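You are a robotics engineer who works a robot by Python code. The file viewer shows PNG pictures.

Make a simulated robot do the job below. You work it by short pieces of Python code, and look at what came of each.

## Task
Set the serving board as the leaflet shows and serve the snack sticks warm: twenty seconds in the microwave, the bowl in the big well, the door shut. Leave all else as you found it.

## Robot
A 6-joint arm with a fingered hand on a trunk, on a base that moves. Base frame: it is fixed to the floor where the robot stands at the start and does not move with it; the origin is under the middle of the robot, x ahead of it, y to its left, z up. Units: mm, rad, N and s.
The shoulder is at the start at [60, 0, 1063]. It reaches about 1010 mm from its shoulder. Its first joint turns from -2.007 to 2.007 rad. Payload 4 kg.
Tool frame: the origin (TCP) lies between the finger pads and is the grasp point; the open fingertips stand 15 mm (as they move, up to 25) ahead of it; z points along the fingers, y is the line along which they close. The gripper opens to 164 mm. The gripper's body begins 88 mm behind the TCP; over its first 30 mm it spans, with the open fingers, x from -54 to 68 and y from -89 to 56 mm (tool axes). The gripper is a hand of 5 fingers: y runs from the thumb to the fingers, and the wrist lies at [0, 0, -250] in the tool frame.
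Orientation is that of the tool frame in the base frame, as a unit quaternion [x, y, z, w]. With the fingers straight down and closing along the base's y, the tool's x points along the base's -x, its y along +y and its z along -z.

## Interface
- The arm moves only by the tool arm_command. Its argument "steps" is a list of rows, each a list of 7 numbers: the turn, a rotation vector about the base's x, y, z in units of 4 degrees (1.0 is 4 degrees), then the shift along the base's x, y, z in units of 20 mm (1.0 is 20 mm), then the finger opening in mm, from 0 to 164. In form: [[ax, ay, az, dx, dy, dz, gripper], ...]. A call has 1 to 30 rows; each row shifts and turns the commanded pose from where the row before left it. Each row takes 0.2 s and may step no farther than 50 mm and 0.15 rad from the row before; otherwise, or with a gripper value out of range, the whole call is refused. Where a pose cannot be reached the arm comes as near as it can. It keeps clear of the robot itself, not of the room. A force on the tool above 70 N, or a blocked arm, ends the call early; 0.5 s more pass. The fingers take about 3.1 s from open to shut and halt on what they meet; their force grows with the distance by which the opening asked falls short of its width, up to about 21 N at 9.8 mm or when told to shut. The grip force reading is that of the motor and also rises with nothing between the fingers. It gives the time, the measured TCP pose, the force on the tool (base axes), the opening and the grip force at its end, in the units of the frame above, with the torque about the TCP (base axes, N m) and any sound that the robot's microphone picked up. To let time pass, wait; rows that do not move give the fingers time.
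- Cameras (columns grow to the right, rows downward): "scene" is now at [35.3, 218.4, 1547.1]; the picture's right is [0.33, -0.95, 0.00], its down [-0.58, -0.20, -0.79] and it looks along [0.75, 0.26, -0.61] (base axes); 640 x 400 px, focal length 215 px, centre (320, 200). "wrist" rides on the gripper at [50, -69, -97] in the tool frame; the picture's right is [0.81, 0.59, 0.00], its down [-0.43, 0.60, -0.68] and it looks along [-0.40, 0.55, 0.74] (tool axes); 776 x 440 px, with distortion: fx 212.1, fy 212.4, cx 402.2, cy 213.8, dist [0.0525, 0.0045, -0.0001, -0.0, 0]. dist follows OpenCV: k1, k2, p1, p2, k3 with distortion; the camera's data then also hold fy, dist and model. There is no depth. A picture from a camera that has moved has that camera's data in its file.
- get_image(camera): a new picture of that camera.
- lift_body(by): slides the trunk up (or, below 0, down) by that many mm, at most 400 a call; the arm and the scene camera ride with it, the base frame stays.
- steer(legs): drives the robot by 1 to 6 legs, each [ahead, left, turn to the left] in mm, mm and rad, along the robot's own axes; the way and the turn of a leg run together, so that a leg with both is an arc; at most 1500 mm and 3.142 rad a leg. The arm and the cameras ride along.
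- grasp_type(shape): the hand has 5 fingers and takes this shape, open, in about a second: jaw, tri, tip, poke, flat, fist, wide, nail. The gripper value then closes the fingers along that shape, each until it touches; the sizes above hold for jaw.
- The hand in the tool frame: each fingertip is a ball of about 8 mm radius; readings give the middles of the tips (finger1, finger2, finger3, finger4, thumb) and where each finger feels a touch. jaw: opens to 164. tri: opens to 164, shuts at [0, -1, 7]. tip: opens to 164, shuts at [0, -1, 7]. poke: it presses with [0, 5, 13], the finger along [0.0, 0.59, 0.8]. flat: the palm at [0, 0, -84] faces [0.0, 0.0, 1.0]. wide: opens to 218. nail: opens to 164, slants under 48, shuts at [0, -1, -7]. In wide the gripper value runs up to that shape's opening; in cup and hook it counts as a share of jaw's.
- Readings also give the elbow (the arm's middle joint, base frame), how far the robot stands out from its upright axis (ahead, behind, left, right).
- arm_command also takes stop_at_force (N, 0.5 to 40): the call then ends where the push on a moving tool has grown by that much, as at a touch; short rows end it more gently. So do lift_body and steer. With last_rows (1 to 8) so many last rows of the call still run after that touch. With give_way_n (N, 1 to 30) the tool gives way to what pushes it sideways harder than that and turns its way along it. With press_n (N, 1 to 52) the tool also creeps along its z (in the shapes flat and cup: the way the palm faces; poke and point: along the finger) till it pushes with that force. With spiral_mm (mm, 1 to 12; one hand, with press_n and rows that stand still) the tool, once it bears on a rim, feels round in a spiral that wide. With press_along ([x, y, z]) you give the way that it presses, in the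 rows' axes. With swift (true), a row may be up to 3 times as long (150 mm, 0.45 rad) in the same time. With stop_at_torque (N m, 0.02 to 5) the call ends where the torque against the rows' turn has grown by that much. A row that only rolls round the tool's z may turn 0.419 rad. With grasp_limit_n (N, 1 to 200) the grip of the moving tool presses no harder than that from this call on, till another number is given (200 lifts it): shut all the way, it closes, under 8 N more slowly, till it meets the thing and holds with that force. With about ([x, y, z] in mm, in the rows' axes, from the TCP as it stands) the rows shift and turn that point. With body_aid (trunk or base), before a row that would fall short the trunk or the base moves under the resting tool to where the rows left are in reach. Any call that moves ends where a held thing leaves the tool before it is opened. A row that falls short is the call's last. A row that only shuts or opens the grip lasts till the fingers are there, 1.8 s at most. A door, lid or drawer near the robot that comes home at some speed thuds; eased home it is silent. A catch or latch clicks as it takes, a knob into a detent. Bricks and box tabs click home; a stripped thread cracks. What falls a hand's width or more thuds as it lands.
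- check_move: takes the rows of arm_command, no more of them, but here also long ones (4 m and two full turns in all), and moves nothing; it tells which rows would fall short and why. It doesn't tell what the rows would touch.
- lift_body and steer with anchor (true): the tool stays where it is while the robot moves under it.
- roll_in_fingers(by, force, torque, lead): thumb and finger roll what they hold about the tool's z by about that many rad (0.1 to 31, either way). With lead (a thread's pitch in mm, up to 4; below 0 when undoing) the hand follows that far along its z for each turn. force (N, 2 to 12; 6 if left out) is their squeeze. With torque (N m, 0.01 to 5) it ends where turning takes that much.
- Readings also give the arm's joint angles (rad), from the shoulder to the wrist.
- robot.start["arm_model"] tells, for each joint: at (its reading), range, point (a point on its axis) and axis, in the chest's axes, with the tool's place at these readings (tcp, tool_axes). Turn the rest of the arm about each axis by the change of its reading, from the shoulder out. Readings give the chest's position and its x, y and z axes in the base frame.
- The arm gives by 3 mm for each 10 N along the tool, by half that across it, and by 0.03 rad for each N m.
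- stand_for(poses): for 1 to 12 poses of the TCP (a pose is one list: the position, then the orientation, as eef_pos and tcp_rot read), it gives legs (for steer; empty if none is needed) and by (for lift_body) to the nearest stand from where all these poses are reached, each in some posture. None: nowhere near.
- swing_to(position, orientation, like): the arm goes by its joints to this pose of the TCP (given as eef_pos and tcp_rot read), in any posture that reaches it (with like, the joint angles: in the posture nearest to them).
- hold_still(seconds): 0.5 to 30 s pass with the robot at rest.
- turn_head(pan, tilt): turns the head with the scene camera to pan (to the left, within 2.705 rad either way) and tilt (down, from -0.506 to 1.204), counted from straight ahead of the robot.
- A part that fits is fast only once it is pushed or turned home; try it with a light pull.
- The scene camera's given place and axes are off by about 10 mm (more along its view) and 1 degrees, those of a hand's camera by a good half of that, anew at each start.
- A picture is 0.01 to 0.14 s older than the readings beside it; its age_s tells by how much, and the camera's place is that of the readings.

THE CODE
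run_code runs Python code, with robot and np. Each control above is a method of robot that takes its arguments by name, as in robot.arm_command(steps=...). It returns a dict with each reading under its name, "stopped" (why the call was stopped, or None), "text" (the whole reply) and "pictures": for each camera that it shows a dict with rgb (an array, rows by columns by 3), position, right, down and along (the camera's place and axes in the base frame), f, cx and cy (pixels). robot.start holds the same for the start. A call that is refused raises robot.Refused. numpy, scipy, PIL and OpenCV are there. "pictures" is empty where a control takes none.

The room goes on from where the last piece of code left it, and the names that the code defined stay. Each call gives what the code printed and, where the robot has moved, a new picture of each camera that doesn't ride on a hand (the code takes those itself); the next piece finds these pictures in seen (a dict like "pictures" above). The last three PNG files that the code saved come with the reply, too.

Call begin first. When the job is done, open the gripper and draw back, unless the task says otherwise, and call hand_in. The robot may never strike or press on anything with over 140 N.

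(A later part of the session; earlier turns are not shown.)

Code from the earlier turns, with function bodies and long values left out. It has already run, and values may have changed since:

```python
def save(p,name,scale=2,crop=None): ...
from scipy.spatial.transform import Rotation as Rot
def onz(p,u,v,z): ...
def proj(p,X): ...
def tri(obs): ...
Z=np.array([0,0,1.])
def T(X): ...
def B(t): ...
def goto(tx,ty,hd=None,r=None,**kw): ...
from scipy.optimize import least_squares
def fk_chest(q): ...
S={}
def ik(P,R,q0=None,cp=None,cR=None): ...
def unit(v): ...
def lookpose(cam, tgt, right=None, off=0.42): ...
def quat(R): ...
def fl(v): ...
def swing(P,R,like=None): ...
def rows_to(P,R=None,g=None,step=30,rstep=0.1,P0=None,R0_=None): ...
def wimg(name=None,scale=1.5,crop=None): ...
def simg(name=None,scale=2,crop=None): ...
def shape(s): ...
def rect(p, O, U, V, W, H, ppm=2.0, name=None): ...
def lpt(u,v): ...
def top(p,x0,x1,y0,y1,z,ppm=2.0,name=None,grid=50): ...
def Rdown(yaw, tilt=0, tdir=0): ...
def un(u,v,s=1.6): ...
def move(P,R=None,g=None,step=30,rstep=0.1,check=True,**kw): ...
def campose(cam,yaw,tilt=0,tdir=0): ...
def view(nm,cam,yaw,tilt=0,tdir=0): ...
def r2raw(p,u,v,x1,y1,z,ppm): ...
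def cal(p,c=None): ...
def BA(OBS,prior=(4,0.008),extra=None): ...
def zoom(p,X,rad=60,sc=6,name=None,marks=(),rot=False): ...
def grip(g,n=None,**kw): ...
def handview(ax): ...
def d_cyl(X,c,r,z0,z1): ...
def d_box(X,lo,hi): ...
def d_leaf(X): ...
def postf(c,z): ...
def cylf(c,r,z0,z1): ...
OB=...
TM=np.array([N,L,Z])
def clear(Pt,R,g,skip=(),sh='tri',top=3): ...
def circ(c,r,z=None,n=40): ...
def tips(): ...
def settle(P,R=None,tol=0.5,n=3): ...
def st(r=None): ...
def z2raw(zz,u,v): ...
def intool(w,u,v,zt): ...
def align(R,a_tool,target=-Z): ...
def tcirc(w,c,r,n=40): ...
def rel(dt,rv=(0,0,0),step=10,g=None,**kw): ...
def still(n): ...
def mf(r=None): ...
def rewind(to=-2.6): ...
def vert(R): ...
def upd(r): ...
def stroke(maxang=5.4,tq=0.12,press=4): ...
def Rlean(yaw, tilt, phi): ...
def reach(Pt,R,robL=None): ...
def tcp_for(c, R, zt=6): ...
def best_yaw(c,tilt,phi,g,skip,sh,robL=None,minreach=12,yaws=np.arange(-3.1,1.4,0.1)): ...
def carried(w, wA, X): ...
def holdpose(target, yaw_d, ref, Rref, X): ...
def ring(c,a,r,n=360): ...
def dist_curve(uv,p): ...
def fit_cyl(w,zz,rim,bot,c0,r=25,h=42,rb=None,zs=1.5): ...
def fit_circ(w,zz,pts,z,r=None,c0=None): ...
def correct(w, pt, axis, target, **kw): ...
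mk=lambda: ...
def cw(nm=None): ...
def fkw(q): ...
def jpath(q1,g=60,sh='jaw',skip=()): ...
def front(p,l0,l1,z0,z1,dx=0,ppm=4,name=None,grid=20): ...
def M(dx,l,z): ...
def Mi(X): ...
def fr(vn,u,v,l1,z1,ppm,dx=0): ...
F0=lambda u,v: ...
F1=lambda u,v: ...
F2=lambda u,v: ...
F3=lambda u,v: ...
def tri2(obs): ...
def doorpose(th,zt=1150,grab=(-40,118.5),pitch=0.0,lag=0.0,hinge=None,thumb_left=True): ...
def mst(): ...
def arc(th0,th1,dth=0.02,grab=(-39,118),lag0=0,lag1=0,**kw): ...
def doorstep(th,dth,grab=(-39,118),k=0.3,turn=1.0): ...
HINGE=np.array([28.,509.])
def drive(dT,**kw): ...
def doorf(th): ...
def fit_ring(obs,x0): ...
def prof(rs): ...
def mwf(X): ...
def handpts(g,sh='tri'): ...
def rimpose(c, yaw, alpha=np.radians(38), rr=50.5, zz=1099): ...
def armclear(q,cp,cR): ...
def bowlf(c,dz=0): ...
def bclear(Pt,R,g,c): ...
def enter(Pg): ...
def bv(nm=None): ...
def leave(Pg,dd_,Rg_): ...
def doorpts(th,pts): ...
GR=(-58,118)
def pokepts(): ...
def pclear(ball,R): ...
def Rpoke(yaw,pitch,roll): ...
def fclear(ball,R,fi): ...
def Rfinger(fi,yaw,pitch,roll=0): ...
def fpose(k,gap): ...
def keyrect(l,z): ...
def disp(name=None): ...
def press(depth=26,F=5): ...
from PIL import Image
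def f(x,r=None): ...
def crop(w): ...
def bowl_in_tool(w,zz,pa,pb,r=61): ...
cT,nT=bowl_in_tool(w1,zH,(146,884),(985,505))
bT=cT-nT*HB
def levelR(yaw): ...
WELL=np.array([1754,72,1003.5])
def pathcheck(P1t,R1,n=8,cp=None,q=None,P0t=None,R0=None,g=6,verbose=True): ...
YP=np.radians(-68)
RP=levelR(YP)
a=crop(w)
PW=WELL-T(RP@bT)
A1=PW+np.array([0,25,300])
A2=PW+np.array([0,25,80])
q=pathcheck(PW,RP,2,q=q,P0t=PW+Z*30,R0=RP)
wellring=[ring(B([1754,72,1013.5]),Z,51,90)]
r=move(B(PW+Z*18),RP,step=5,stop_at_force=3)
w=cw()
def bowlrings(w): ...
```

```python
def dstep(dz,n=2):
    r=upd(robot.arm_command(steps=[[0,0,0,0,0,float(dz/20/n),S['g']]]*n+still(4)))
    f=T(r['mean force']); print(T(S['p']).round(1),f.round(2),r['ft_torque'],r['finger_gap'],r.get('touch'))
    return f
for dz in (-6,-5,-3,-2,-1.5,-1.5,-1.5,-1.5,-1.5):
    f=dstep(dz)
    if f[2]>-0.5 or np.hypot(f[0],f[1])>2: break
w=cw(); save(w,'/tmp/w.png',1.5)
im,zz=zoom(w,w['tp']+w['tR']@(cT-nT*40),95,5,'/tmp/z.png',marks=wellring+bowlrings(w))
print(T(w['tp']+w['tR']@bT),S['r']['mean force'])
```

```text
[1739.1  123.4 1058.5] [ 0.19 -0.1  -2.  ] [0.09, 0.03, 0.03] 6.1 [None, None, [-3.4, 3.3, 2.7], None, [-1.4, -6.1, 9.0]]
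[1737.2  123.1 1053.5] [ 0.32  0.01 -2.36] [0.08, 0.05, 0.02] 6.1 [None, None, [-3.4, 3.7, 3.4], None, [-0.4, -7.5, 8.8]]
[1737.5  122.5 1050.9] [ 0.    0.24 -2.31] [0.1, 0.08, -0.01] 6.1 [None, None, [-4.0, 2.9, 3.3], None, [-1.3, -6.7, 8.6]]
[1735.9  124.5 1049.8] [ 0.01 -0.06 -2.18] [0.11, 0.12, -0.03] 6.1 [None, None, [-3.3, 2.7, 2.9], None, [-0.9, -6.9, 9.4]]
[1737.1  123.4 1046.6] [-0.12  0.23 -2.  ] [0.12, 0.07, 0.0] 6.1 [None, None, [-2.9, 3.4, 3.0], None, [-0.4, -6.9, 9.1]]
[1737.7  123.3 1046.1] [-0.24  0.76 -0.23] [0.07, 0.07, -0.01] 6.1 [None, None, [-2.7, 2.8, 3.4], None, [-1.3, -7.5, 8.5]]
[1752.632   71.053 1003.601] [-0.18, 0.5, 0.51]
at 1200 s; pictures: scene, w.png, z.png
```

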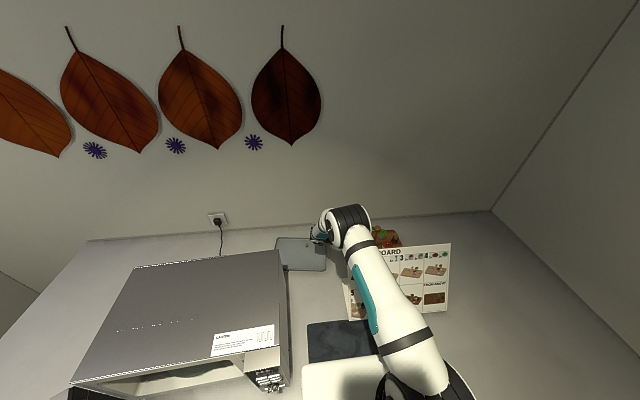

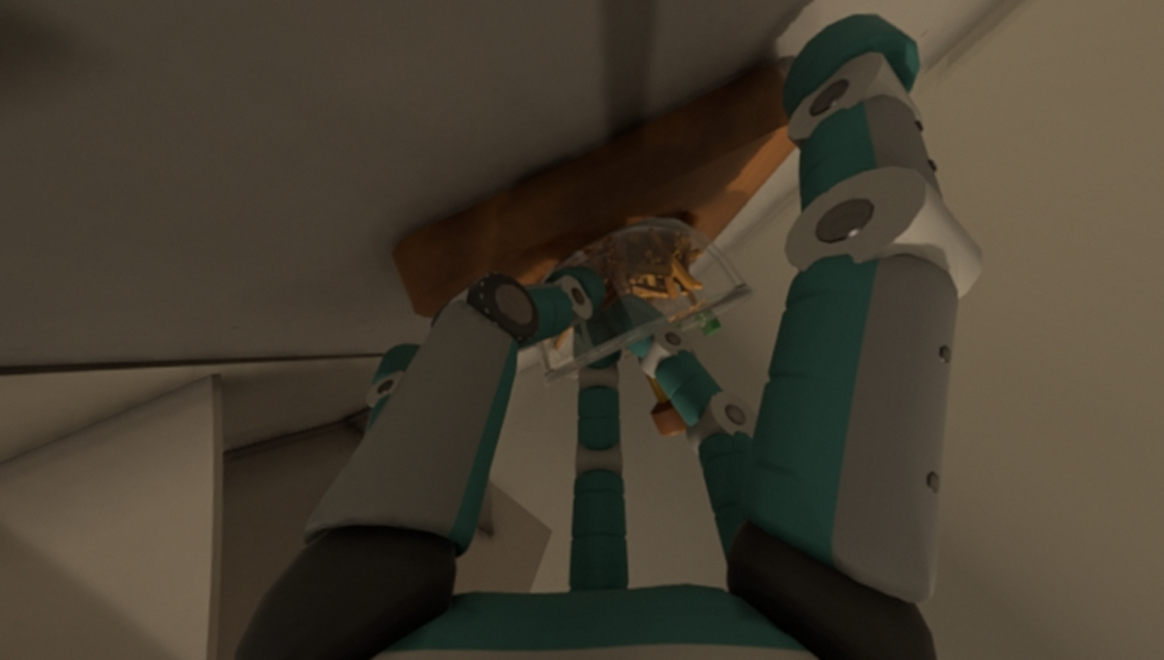

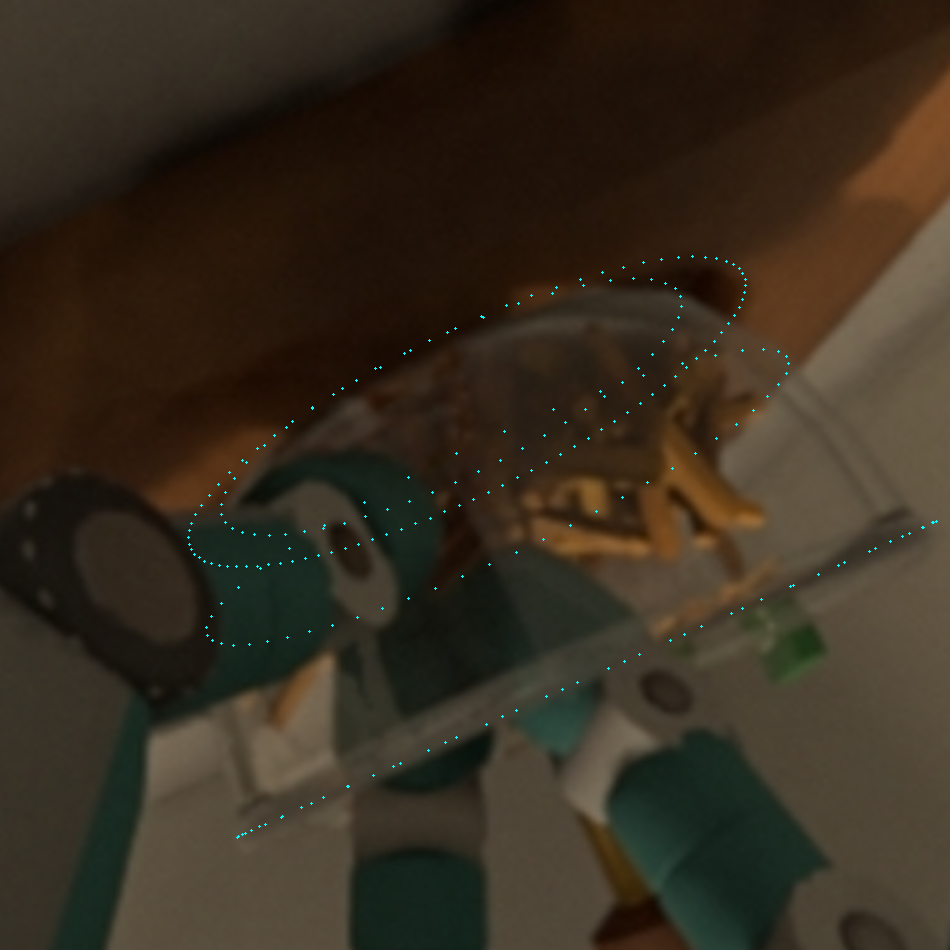

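```python
dP=np.array([np.cos(YP),np.sin(YP),0]); P0=np.array([1737.3,123.2,1046.0]); cB=P0+T(RP@bT)
def bcl(Pt,g):
    H,nm=handpts(g); X=(H[:,:3]@RP.T)@TM.T+Pt; d=bowlf(cB,1003.5-1062)(X)-H[:,3]
    return {k:round(float(min(d[i] for i,n in enumerate(nm) if n==k)),1) for k in set(nm) if k[0] in 'tm' and k[1] in '023'}
plan=[(0,0,6),(0,0,22),(-1,5,22),(-1,5,34),(-2,10,34),(-2,10,44),(-7,16,44),(-18,22,44),(-40,30,44),(-50,80,44)]
for a,z,g in plan:
    Pt=P0+dP*a+Z*z; print(a,z,g,bcl(Pt,g),clear(Pt,RP,g,top=2))
```

```text
0 0 6 {'t3': -0.6, 't0': -7.1, 'm3': -1.6, 't2': -2.8, 'm0': 10.9, 'm2': -3.8} [(11.2, 'board', 't0'), (15.2, 'table', 'f1g')]
0 0 22 {'t3': 3.9, 't0': -0.8, 'm3': 4.2, 't2': 0.7, 'm0': 17.2, 'm2': 1.2} [(5.4, 'board', 't0'), (15.2, 'table', 'f1g')]
-1 5 22 {'t3': 4.8, 't0': -0.6, 'm3': 7.5, 't2': 1.9, 'm0': 17.4, 'm2': 5.2} [(10.4, 'board', 't0'), (20.2, 'table', 'f1g')]
-1 5 34 {'t3': 8.7, 't0': 4.1, 'm3': 11.7, 't2': 5.0, 'm0': 22.2, 'm2': 8.8} [(6.1, 'board', 't0'), (20.2, 'table', 'f1g')]
-2 10 34 {'t3': 9.3, 't0': 4.3, 'm3': 15.7, 't2': 5.9, 'm0': 22.2, 'm2': 13.2} [(11.1, 'board', 't0'), (25.2, 'table', 'f1g')]
-2 10 44 {'t3': 12.2, 't0': 8.3, 'm3': 19.0, 't2': 8.0, 'm0': 26.3, 'm2': 16.2} [(7.4, 'board', 't0'), (25.2, 'table', 'f1g')]
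-7 16 44 {'t3': 11.9, 't0': 12.2, 'm3': 23.1, 't2': 8.6, 'm0': 28.2, 'm2': 21.2} [(13.4, 'board', 't0'), (31.2, 'table', 'f1g')]
-18 22 44 {'t3': 11.6, 't0': 20.2, 'm3': 27.9, 't2': 10.2, 'm0': 36.5, 'm2': 27.2} [(19.9, 'board', 't0'), (30.3, 'leaf', 'f4')]
-40 30 44 {'t3': 22.0, 't0': 38.6, 'm3': 40.7, 't2': 22.4, 'm0': 57.0, 'm2': 41.1} [(22.0, 'leaf', 'f4'), (34.8, 'trayrim', 'f1g')]
-50 80 44 {'t3': 72.3, 't0': 61.1, 'm3': 90.9, 't2': 72.2, 'm0': 78.9, 'm2': 90.8} [(19.5, 'leaf', 'f4'), (81.5, 'mw', 'wrist')]
at 1200 s; pictures: none, as the robot has not moved
```

```python
grip(22,n=2); st()
ok=True
for a,z,g in [(-1,5,34),(-2,10,44),(-7,16,44),(-18,23,44),(-24,45,44),(-24,110,44)]:
    Pt=P0+dP*a+Z*z
    r=move(B(Pt),RP,step=3 if z<20 else 8,stop_at_force=3,check=False); st(); print('   ',clear(Pt,RP,g,top=1))
    if r['stopped']: ok=False; break
    if g!=S['g']: grip(g)
w=cw(); save(w,'/tmp/w.png',1.5)
pr=[ring(B([1754,72,z-1062+1003.5]),Z,r_,60) for z,r_ in ((1119,61),(1085,53))]
im,zz=zoom(w,B([1754,72,1040]),95,5,'/tmp/z.png',marks=wellring+pr)
print(S['r']['clock'])
```

```text
T [1737.8  123.  1046. ] F [ 0.2 -0.2  0.8] tq [-0.04, 0.03, 0.01] gap 23.4 gf 0.0 stop None {}
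T [1736.6  124.4 1051.3] F [0.  0.1 0. ] tq [0.0, -0.02, 0.01] gap 23.4 gf 0.1 stop None {}
    [(6.1, 'board', 't0')]
T [1737.   125.5 1055.4] F [ 0.7  0.3 -0.6] tq [0.01, 0.01, 0.0] gap 33.6 gf 0.1 stop None {}
    [(7.4, 'board', 't0')]
T [1732.7  128.6 1062.3] F [ 0.3 -0.2 -0.3] tq [0.02, 0.01, 0.02] gap 43.5 gf 0.0 stop None {}
    [(13.4, 'board', 't0')]
T [1730.6  140.3 1068.4] F [-0.   0.9  0.4] tq [-0.01, 0.0, 0.02] gap 43.5 gf 0.1 stop None {}
    [(20.9, 'board', 't0')]
T [1729.6  145.5 1091.2] F [ 0.4 -0.2 -0.2] tq [0.01, -0.02, 0.01] gap 43.5 gf 0.1 stop None {}
    [(28.0, 'leaf', 'f4')]
T [1728.3  145.5 1157.3] F [-0.5  0.4 -0.8] tq [0.01, 0.01, 0.02] gap 43.5 gf 0.1 stop None {}
    [(44.0, 'leaf', 'f4')]
1211.8
at 1212 s; pictures: scene, w.png, z.png
```

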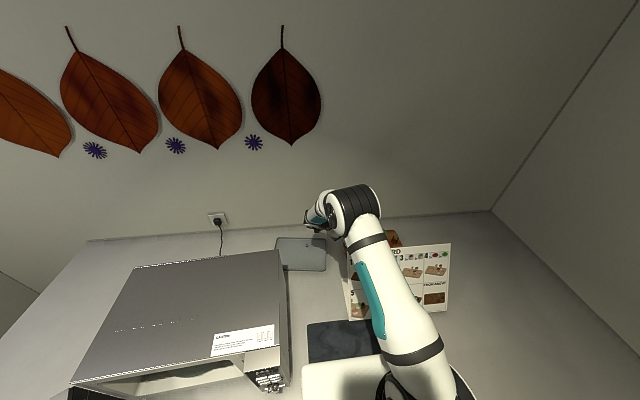

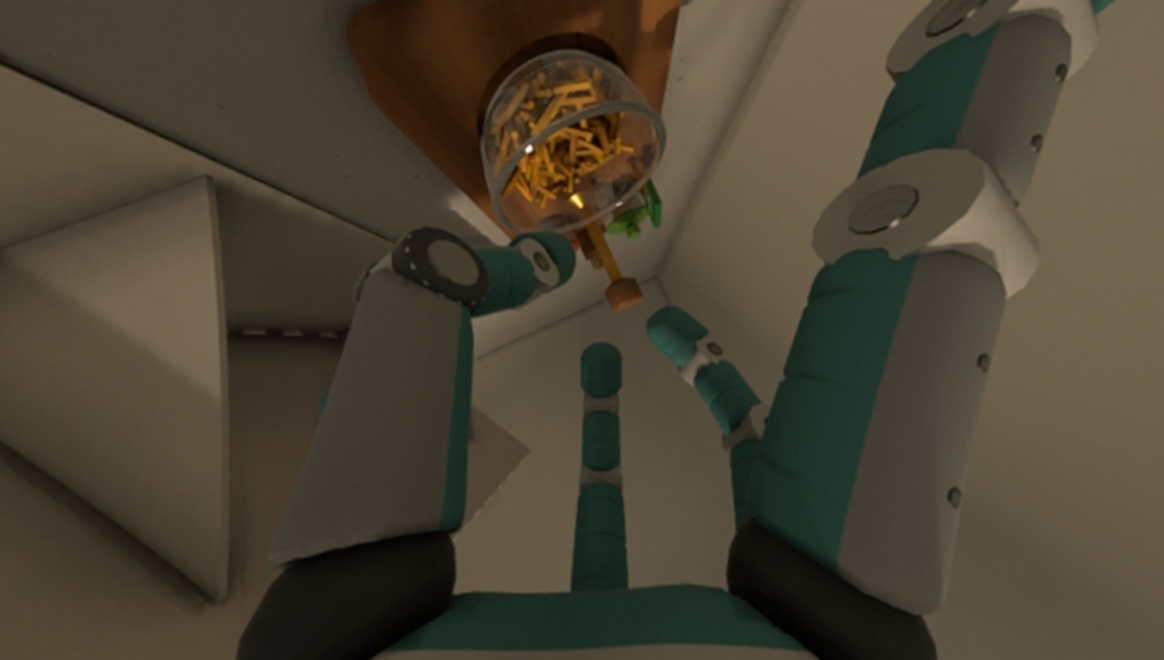

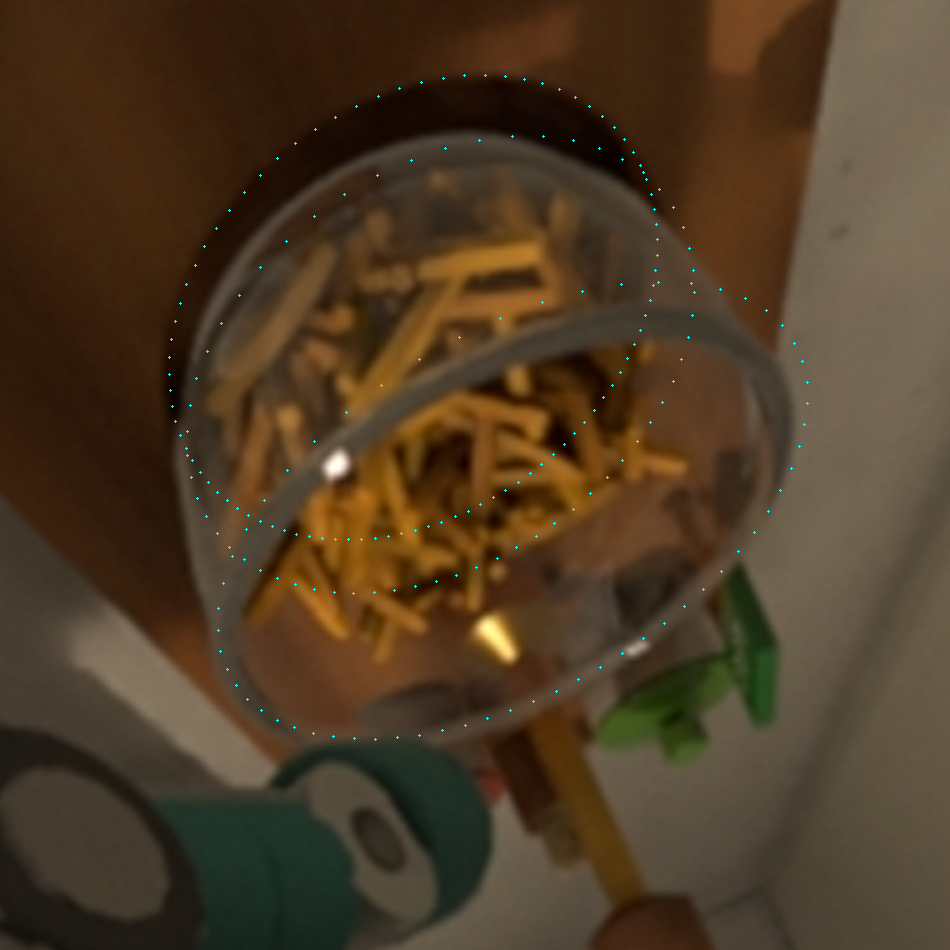

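```python
wS=w; OB['bowl']=cylf([1754,72],63,1003,1064)
Rv=Rdown(-np.pi/2+YP,np.radians(30),YP)
A3=np.array([1745,60,1290.])
q=pathcheck([1735,140,1290],RP,2); q=pathcheck(A3,Rv,3,q=q,P0t=[1735,140,1290],R0=RP)
r=move(B([1735,140,1290]),RP,step=25); r=move(B(A3),Rv,step=25)
w=cw(); save(w,'/tmp/w.png',1.5); wT=w
im,zz=zoom(w,B([1754,72,1040]),70,6,'/tmp/z.png',marks=wellring+pr)
top(w,1640,1870,-200,180,1030,3,'/tmp/t.png',grid=0);
print(S['r']['clock'])
```

```text
[1732.  143. 1224.] [-0.24  0.86  0.    1.52 -1.05  0.98  2.14] 0.0 (144.8, 'mw') (85.4, 'leaf', 'f4') bowl (71.1, 'post')
[1735.  140. 1290.] [-0.24  0.75  0.    1.52 -1.    1.03  2.02] 0.0 (190.5, 'mw') (70.5, 'leaf', 'f4') bowl (122.2, 'wall')
[1738.  113. 1290.] [-0.17  0.72  0.    1.52 -0.9   0.96  1.9 ] 0.0 (200.9, 'wall') (73.6, 'leaf', 'f4') bowl (108.0, 'post')
[1742.   87. 1290.] [-0.09  0.71  0.    1.5  -0.79  0.91  1.76] 0.0 (191.5, 'wall') (76.8, 'leaf', 'f4') bowl (95.6, 'post')
[1745.   60. 1290.] [-0.01  0.71  0.    1.46 -0.65  0.88  1.6 ] 0.0 (181.8, 'wall') (80.2, 'leaf', 'f4') bowl (87.1, 'post')
1215.4
at 1215 s; pictures: scene, w.png, z.png, t.png
```

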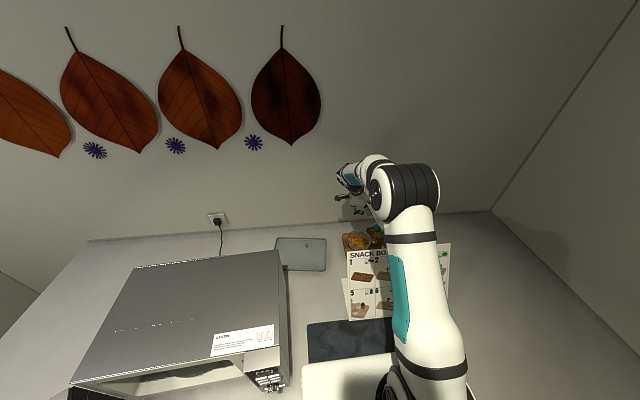

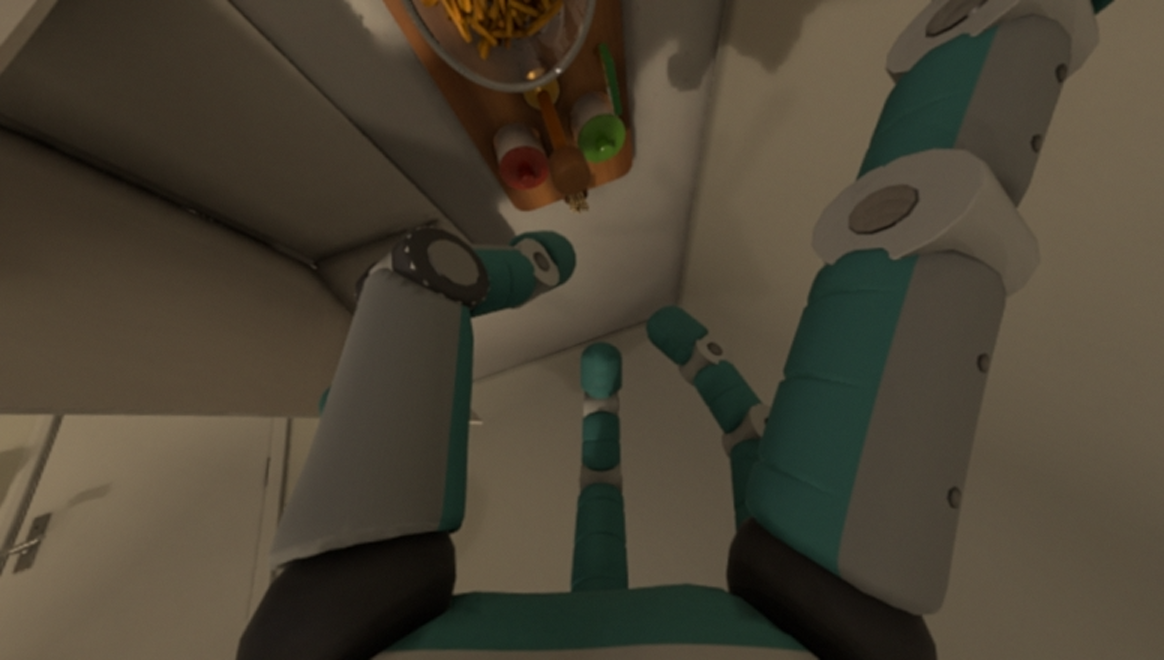

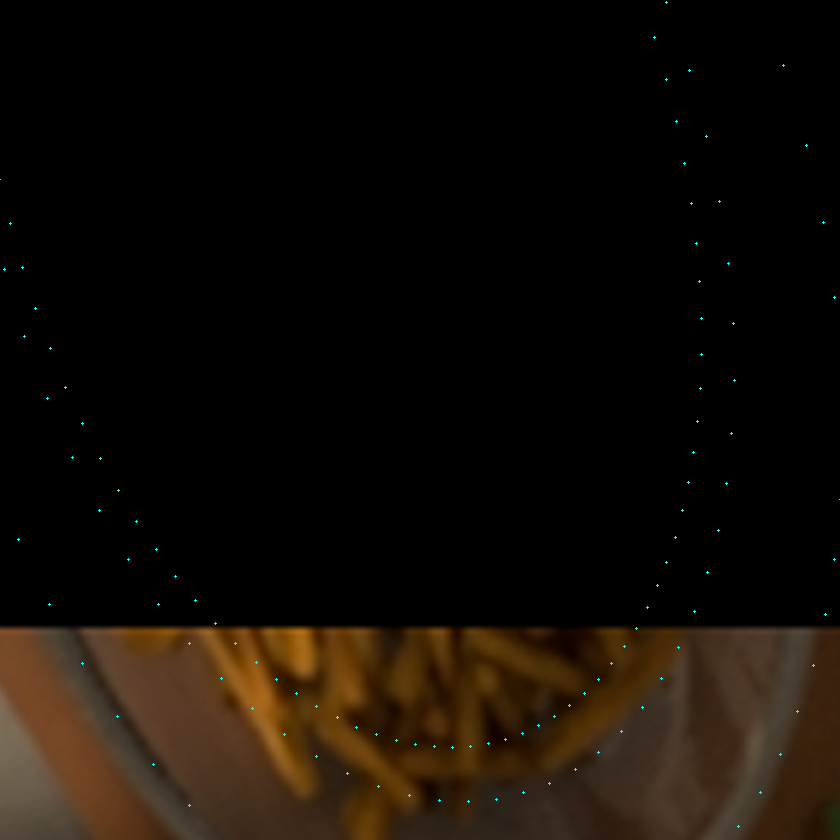

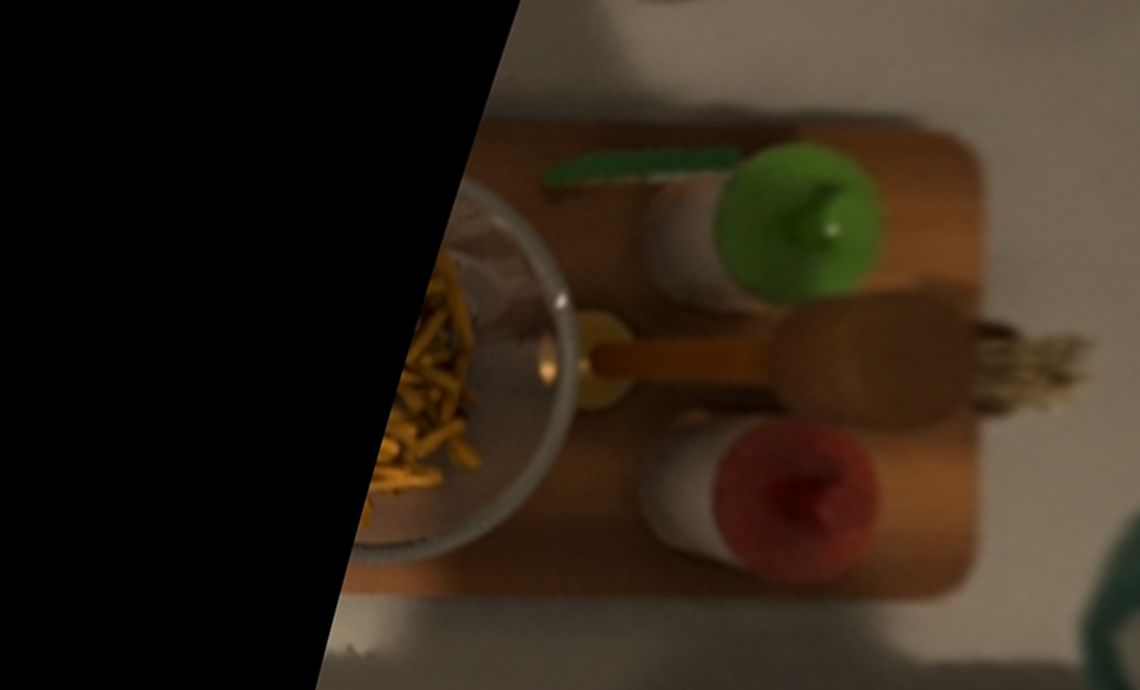

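```python
Rv2=Rdown(-np.pi/2+YP,np.radians(5),YP); A4=np.array([1745,130,1250.])
q=pathcheck(A4,Rv2,3)
r=move(B(A4),Rv2,step=25)
w=cw(); save(w,'/tmp/w.png',1.5); wT2=w
im,zT=zoom(w,B([1754,72,1040]),70,6,'/tmp/z.png',marks=wellring)
top(w,1640,1870,-200,180,1030,3,'/tmp/t.png',grid=0);
print(S['r']['clock'])
```

```text
[1746.   84. 1275.] [-0.    0.74  0.    1.41 -0.45  0.9   1.45] 0.0 (169.1, 'wall') (79.2, 'leaf', 'f4') bowl (67.0, 'post')
[1745.  107. 1263.] [ 0.01  0.77  0.    1.34 -0.27  0.95  1.32] 0.0 (156.4, 'wall') (78.6, 'leaf', 'f4') bowl (60.8, 'post')
[1745.  130. 1250.] [ 0.03  0.82  0.    1.28 -0.09  1.01  1.2 ] 0.0 (143.1, 'wall') (78.8, 'leaf', 'f4') bowl (60.4, 'post')
1217.4
at 1217 s; pictures: scene, w.png, z.png, t.png
```

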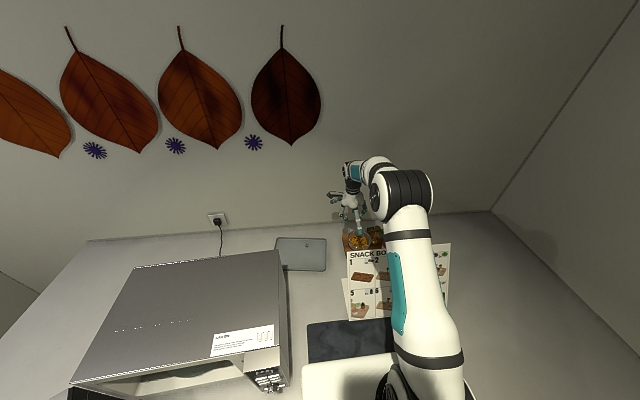

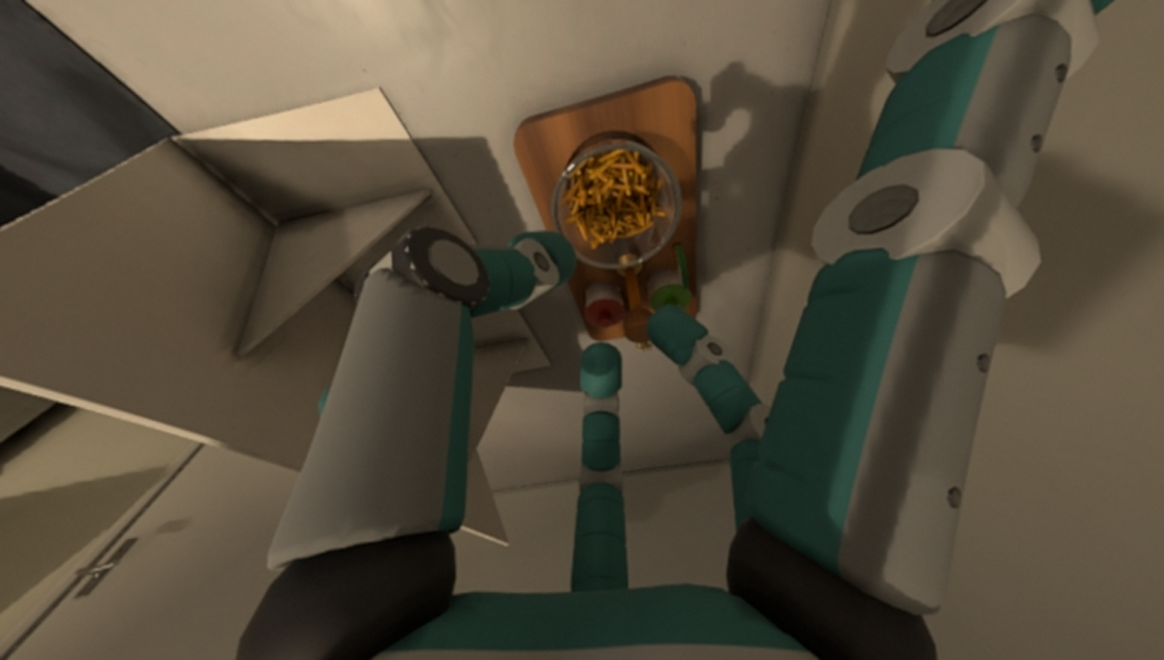

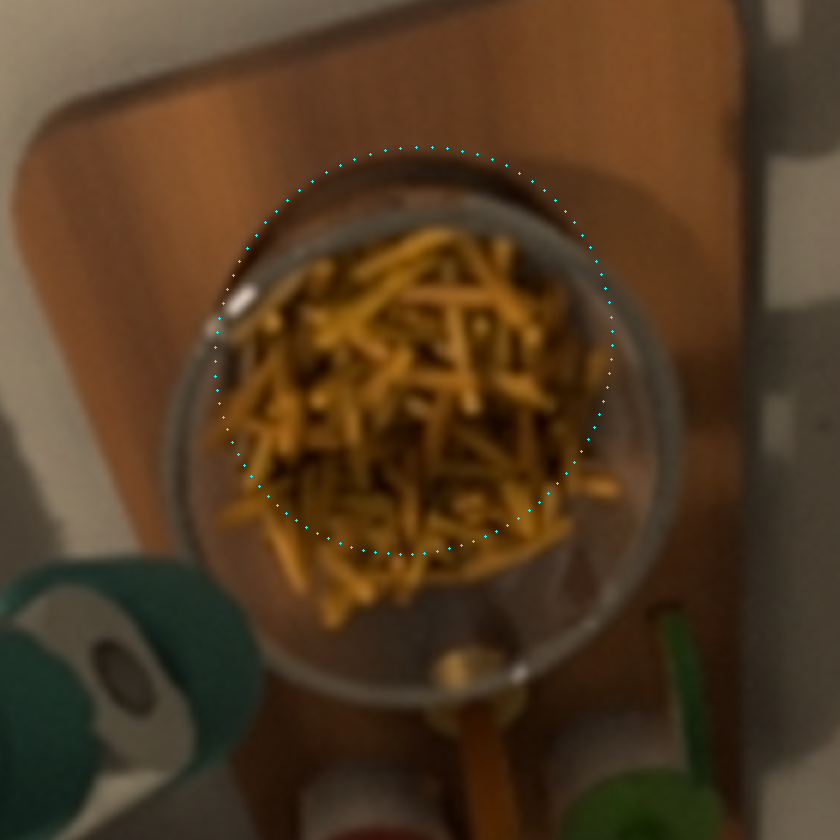

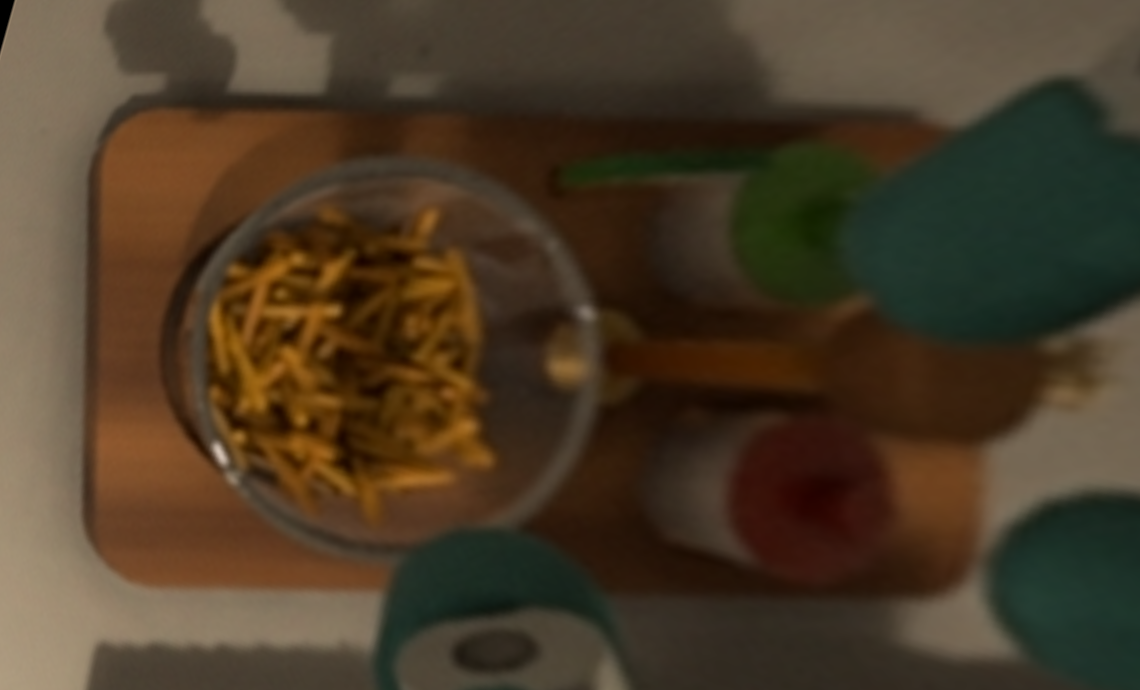

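```python
_,zS=zoom(wS,B([1754,72,1040]),95,5)
obs=[(wS,zS,[(335,465),(480,370),(640,322),(740,345),(778,420),(755,520),(636,650),(500,715),(380,735),(270,715),(232,640),(260,545)]),
     (wT2,zT,[(176,470),(200,360),(240,298),(330,238),(450,210),(570,255),(645,345),(668,450),(640,565),(520,675),(400,695),(290,665)])]
def f(x):
    X=ring(B(x[:3]),B([x[3],x[4],1.]),x[5],1440); out=[]
    for w_,z_,pts in obs:
        uv=proj(w_,X)
        for p_ in pts:
            d=np.linalg.norm(uv-np.array(z2raw(z_,*p_)),axis=1); out.append(d.min())
    return out
s=least_squares(f,[1753,70,1060,0,0,58],x_scale=[1,1,1,.02,.02,1],diff_step=None); print(s.x.round(3),np.degrees(s.x[3:5]).round(1),np.round(s.fun,1))
A5=np.array([1660,150,1400.])
q=pathcheck([1745,130,1400],Rv2,2); q=pathcheck(A5,Rv2,2,q=q,P0t=[1745,130,1400],R0=Rv2)
```

```text
[1751.957   65.597 1059.286   -0.001    0.002   58.898] [-0.1  0.1] [0.9 0.7 1.  1.1 0.3 0.5 0.9 0.5 1.5 0.2 0.3 0.2 0.  0.3 0.7 0.1 0.7 0.7
 1.5 1.2 0.2 1.  0.5 0.6]
[1745.  129. 1325.] [ 0.03  0.73  0.    1.24 -0.09  1.14  1.19] 0.0 (144.0, 'wall') (90.9, 'wall', 'f1') bowl (116.1, 'wall')
[1745.  130. 1400.] [ 0.03  0.68  0.    1.14 -0.08  1.29  1.18] 0.0 (143.1, 'wall') (90.6, 'wall', 'f1') bowl (115.9, 'wall')
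[1702.  140. 1400.] [ 0.01  0.54  0.    1.36 -0.09  1.21  1.2 ] 0.0 (185.6, 'wall') (133.1, 'wall', 'f1') bowl (144.7, 'leaf')
[1660.  150. 1400.] [-0.01  0.42  0.    1.54 -0.09  1.15  1.22] 0.0 (228.1, 'wall') (119.3, 'leaf', 'f4g') bowl (108.7, 'leaf')
at 1217 s; pictures: none, as the robot has not moved
```

```python
r=move(B([1745,130,1400]),Rv2,step=40); r=move(B(A5),Rv2,step=40)
r=upd(goto(450,172)); print(r['stopped'],T(S['p']))
shape('fist')
r=upd(goto(110,440)); print(r['stopped'],T(S['p']))
r=upd(robot.lift_body(by=float(1100-S['cp'][2]))); print(T(S['p']),S['cp'])
Rh=doorpose(0)[1]; P1=B([730,430,1170])
q1,e=ik(P1,Rh,[0,0,0,2.3,0.3,-0.7,1.4]); j=jpath(q1,0); print(q1.round(2),e,j,S['q'].round(2))
if j[0]>60 and e<1:
    swing(P1,Rh,q1); print(S['q'].round(2),T(S['p']))
    p=simg() if False else None
print(GR,HINGE)
```

```text
None [1070.45   156.997 1398.   ]
None [ 751.499  428.297 1399.4  ]
[ 751.649  428.774 1040.5  ] [ -19.5  455.8 1099.1]
[ 0.08 -0.07  0.    2.51 -0.15 -0.88  1.67] 2.9247228866232525e-13 (199.4, 'door', 'cam') [-0.01  0.41  0.    1.55 -0.09  1.15  1.22]
[ 0.08 -0.07  0.    2.51 -0.16 -0.87  1.67] [ 729.274  429.633 1169.   ]
(-58, 118) [ 28. 509.]
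at 1239 s; pictures: scene
```

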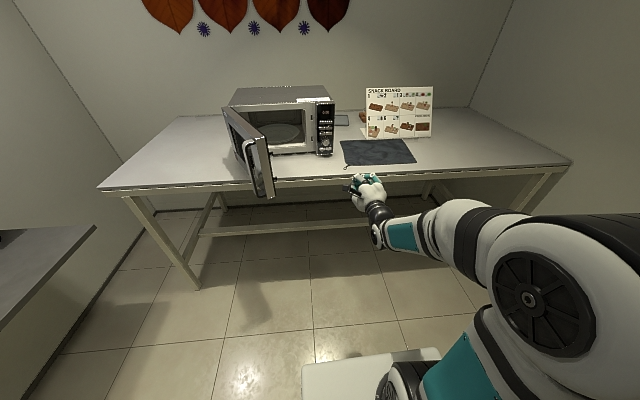

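```python
p=simg()
def doorpts(th):
    Rz=Rot.from_rotvec(-Z*th); out=[]
    for dx,l in ((32,100),(-12,100),(-50,118)):
        hp=M(HINGE[0],HINGE[1],0)
        out.append(np.array([hp+Rz.apply(M(dx,l,0)-hp)+Z*z for z in np.linspace(1020,1280,14)]))
    return out
zoom(p,M(-50,300,1130),70,7,'/tmp/z.png',marks=doorpts(1.07))
r=upd(goto(110,900)); print(r['stopped'],T(S['p']),clear(T(S['p']),S['R'],0,top=1))
r=upd(goto(190,900)); print(r['stopped'],T(S['p']),clear(T(S['p']),S['R'],0,top=1))
Pd,Rd=doorpose(1.27,grab=GR,lag=0.55); print(T(Pd))
rv=Rot.from_matrix(Rd@S['R'].T).as_rotvec()
for t in np.linspace(0,1,6):
    print(clear(T(S['p']*(1-t)+Pd*t),Rot.from_rotvec(rv*t).as_matrix()@S['R'],0,top=2))
w=cw(); save(w,'/tmp/w.png',1.5)
```

```text
None [ 724.6    887.991 1168.1  ] [(120.3, 'door', 't3')]
None [ 805.476  885.804 1170.5  ] [(66.1, 'door', 'm3')]
[ 827.612  894.734 1150.   ]
[(66.1, 'door', 'm3'), (219.2, 'table', 'f4g')]
[(65.6, 'door', 't3'), (209.8, 'table', 'f4g')]
[(64.8, 'door', 't3'), (200.3, 'table', 'f4g')]
[(64.1, 'door', 't3'), (190.7, 'table', 'f4g')]
[(63.6, 'door', 't3'), (181.3, 'table', 'f4g')]
[(63.5, 'door', 't2'), (172.2, 'table', 'f4g')]
at 1246 s; pictures: scene, z.png, w.png
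```

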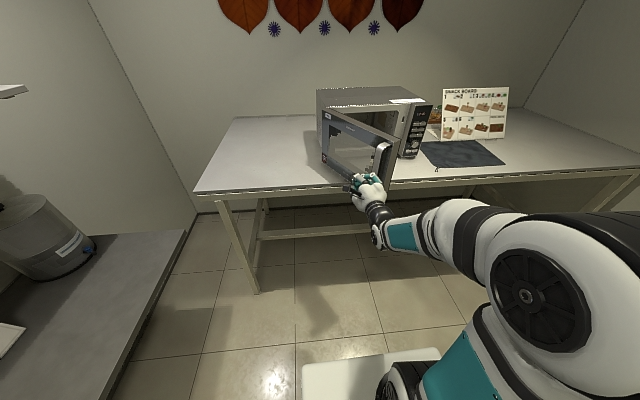

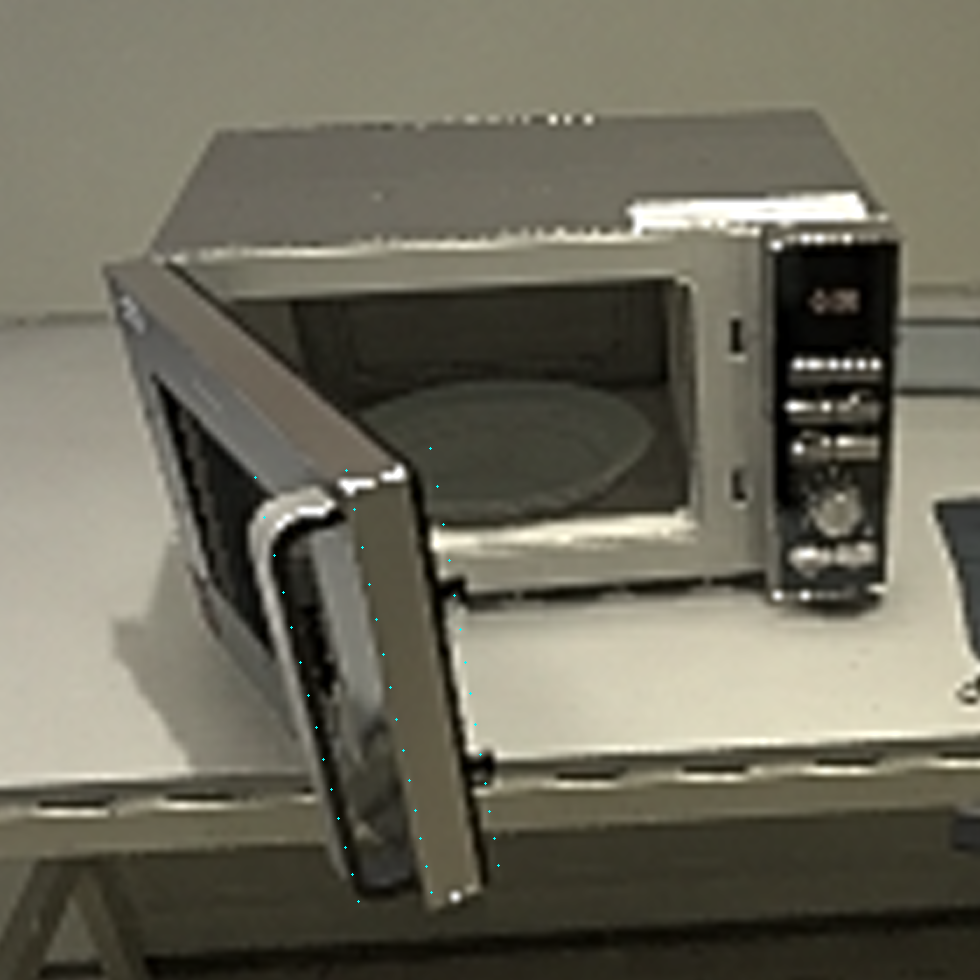

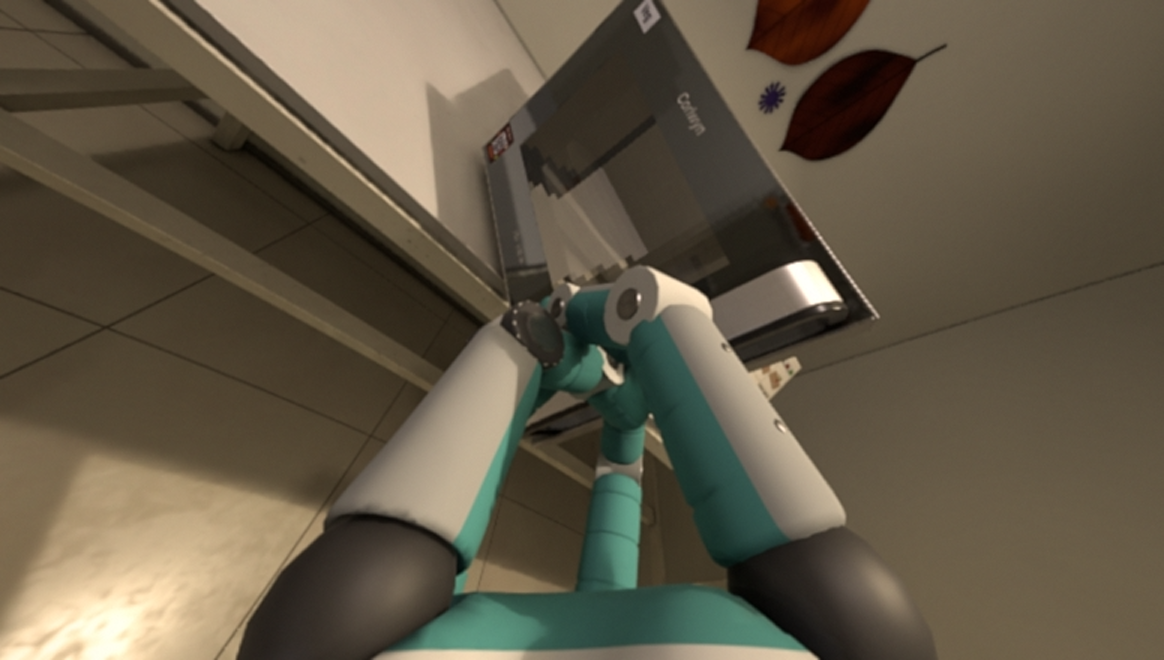

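```python
r=move(Pd,Rd,step=15,rstep=0.08); mst(); print(S['q'].round(2))
r=arc(1.27,1.0,0.015,grab=GR,lag0=.55,lag1=.42); mst(); print(r['stopped'],S['q'].round(2))
if not r['stopped'] and np.linalg.norm(S['r']['wrist_force'])<10:
    r=arc(1.0,0.62,0.02,grab=GR,lag0=.42,lag1=.22); mst(); print(r['stopped'],S['q'].round(2))
w=cw(); save(w,'/tmp/w.png',1.5)
```

```text
M [-370.8  475.7 1148.2] F [ 0.3  0.8 -0.1] tq [0.01, -0.01, 0.04] gap 0.3 0.1 None None
[-0.38  0.23  0.    2.22  1.16 -1.25  0.94]
M [-347.4  370.3 1149.2] F [ 0.9 -0.8 -0.5] tq [0.05, -0.01, 0.04] gap 0.3 0.1 None None
None [-0.05  0.19  0.    2.27  0.71 -1.02  1.14]
M [-270.7  241.3 1148.4] F [ 0.   0.1 -1.1] tq [0.0, -0.01, 0.0] gap 0.3 0.0 None None
None [ 0.31  0.38  0.    2.    0.07 -0.8   1.52]
at 1258 s; pictures: scene, w.png
```

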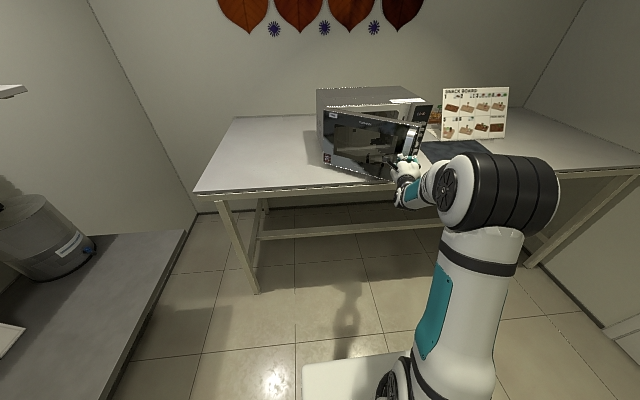

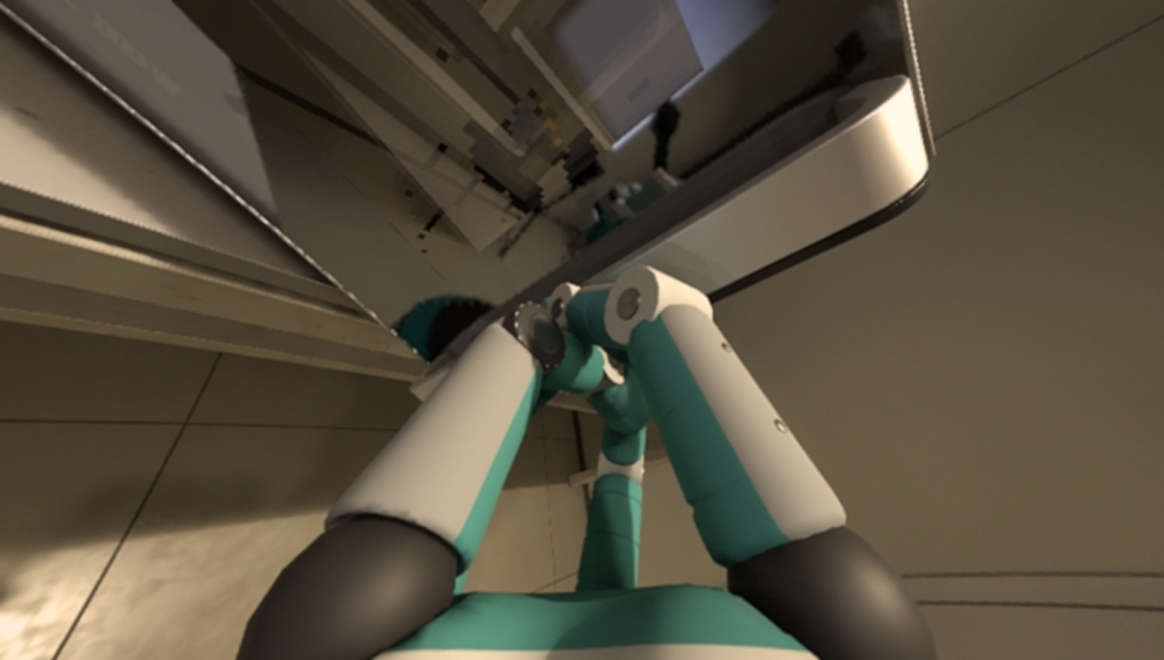

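```python
r=drive([100,-150],anchor=True); mst(); print(r['stopped'])
r=arc(0.62,0.12,0.02,grab=GR,lag0=.22,lag1=.02); mst(); print(r['stopped'],S['q'].round(2))
if not r['stopped'] and np.linalg.norm(S['r']['wrist_force'])<10:
    r=arc(0.12,-0.02,0.005,grab=GR,lag0=.02,lag1=0,stop_at_force=25); mst(); print(r['stopped'],r['text'])
w=cw(); save(w,'/tmp/w.png',1.5)
```

```text
M [-267.   244.  1148.8] F [0.2 0.3 0.5] tq [-0.02, -0.01, -0.01] gap 0.3 0.1 None None
None
M [-101.4  133.3 1148.5] F [-0.6 -0.1  0. ] tq [-0.02, -0.03, -0.02] gap 0.3 0.0 None None
None [ 0.32  0.51  0.    1.79 -0.38 -0.75  1.85]
   >> 1274.7 {'heard': 'click'}
M [ -48.2  117.6 1147. ] F [-0.2  0.3 -0.2] tq [0.03, -0.01, -0.01] gap 0.3 0.1 None None
None clock: 1274.7
eef_pos: [946.8, 877.1, 1147.0]
tcp_rot: [0.696, 0.13, 0.694, -0.129]
wrist_force: [-0.3, 0.2, -0.2]
ft_torque: [0.03, -0.01, -0.01]
finger_gap: 0.3
grip_force: 0.1
shape: fist
fingertips: [[-12.4, -15.2, -18.0], [4.4, -12.8, -18.8], [9.9, 7.0, -15.8], [4.1, 1.9, -14.3], [-0.5, 17.4, -32.8]]
joint angles: [0.363, 0.667, 0.0, 1.524, -0.663, -0.733, 2.096]
elbow: [359.4, 806.2, 1350.4]
joints allow a turn about the tool's z of: [0.873, -5.061]
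trunk travel left (down, up): [-628.0, 362.0]
robot x, y, heading: [56.7, 799.3, 0.306]
stands out: [872.0, 341.0, 308.0, 308.0]
chest position: [57.0, 803.9, 1100.1]
chest axes: [[0.9534, 0.3017, -0.0019], [-0.3017, 0.9534, 0.0], [0.0018, 0.0006, 1.0]]
head pan, tilt: [-0.098, 0.7]
heard: click
at 1275 s; pictures: scene, w.png
```

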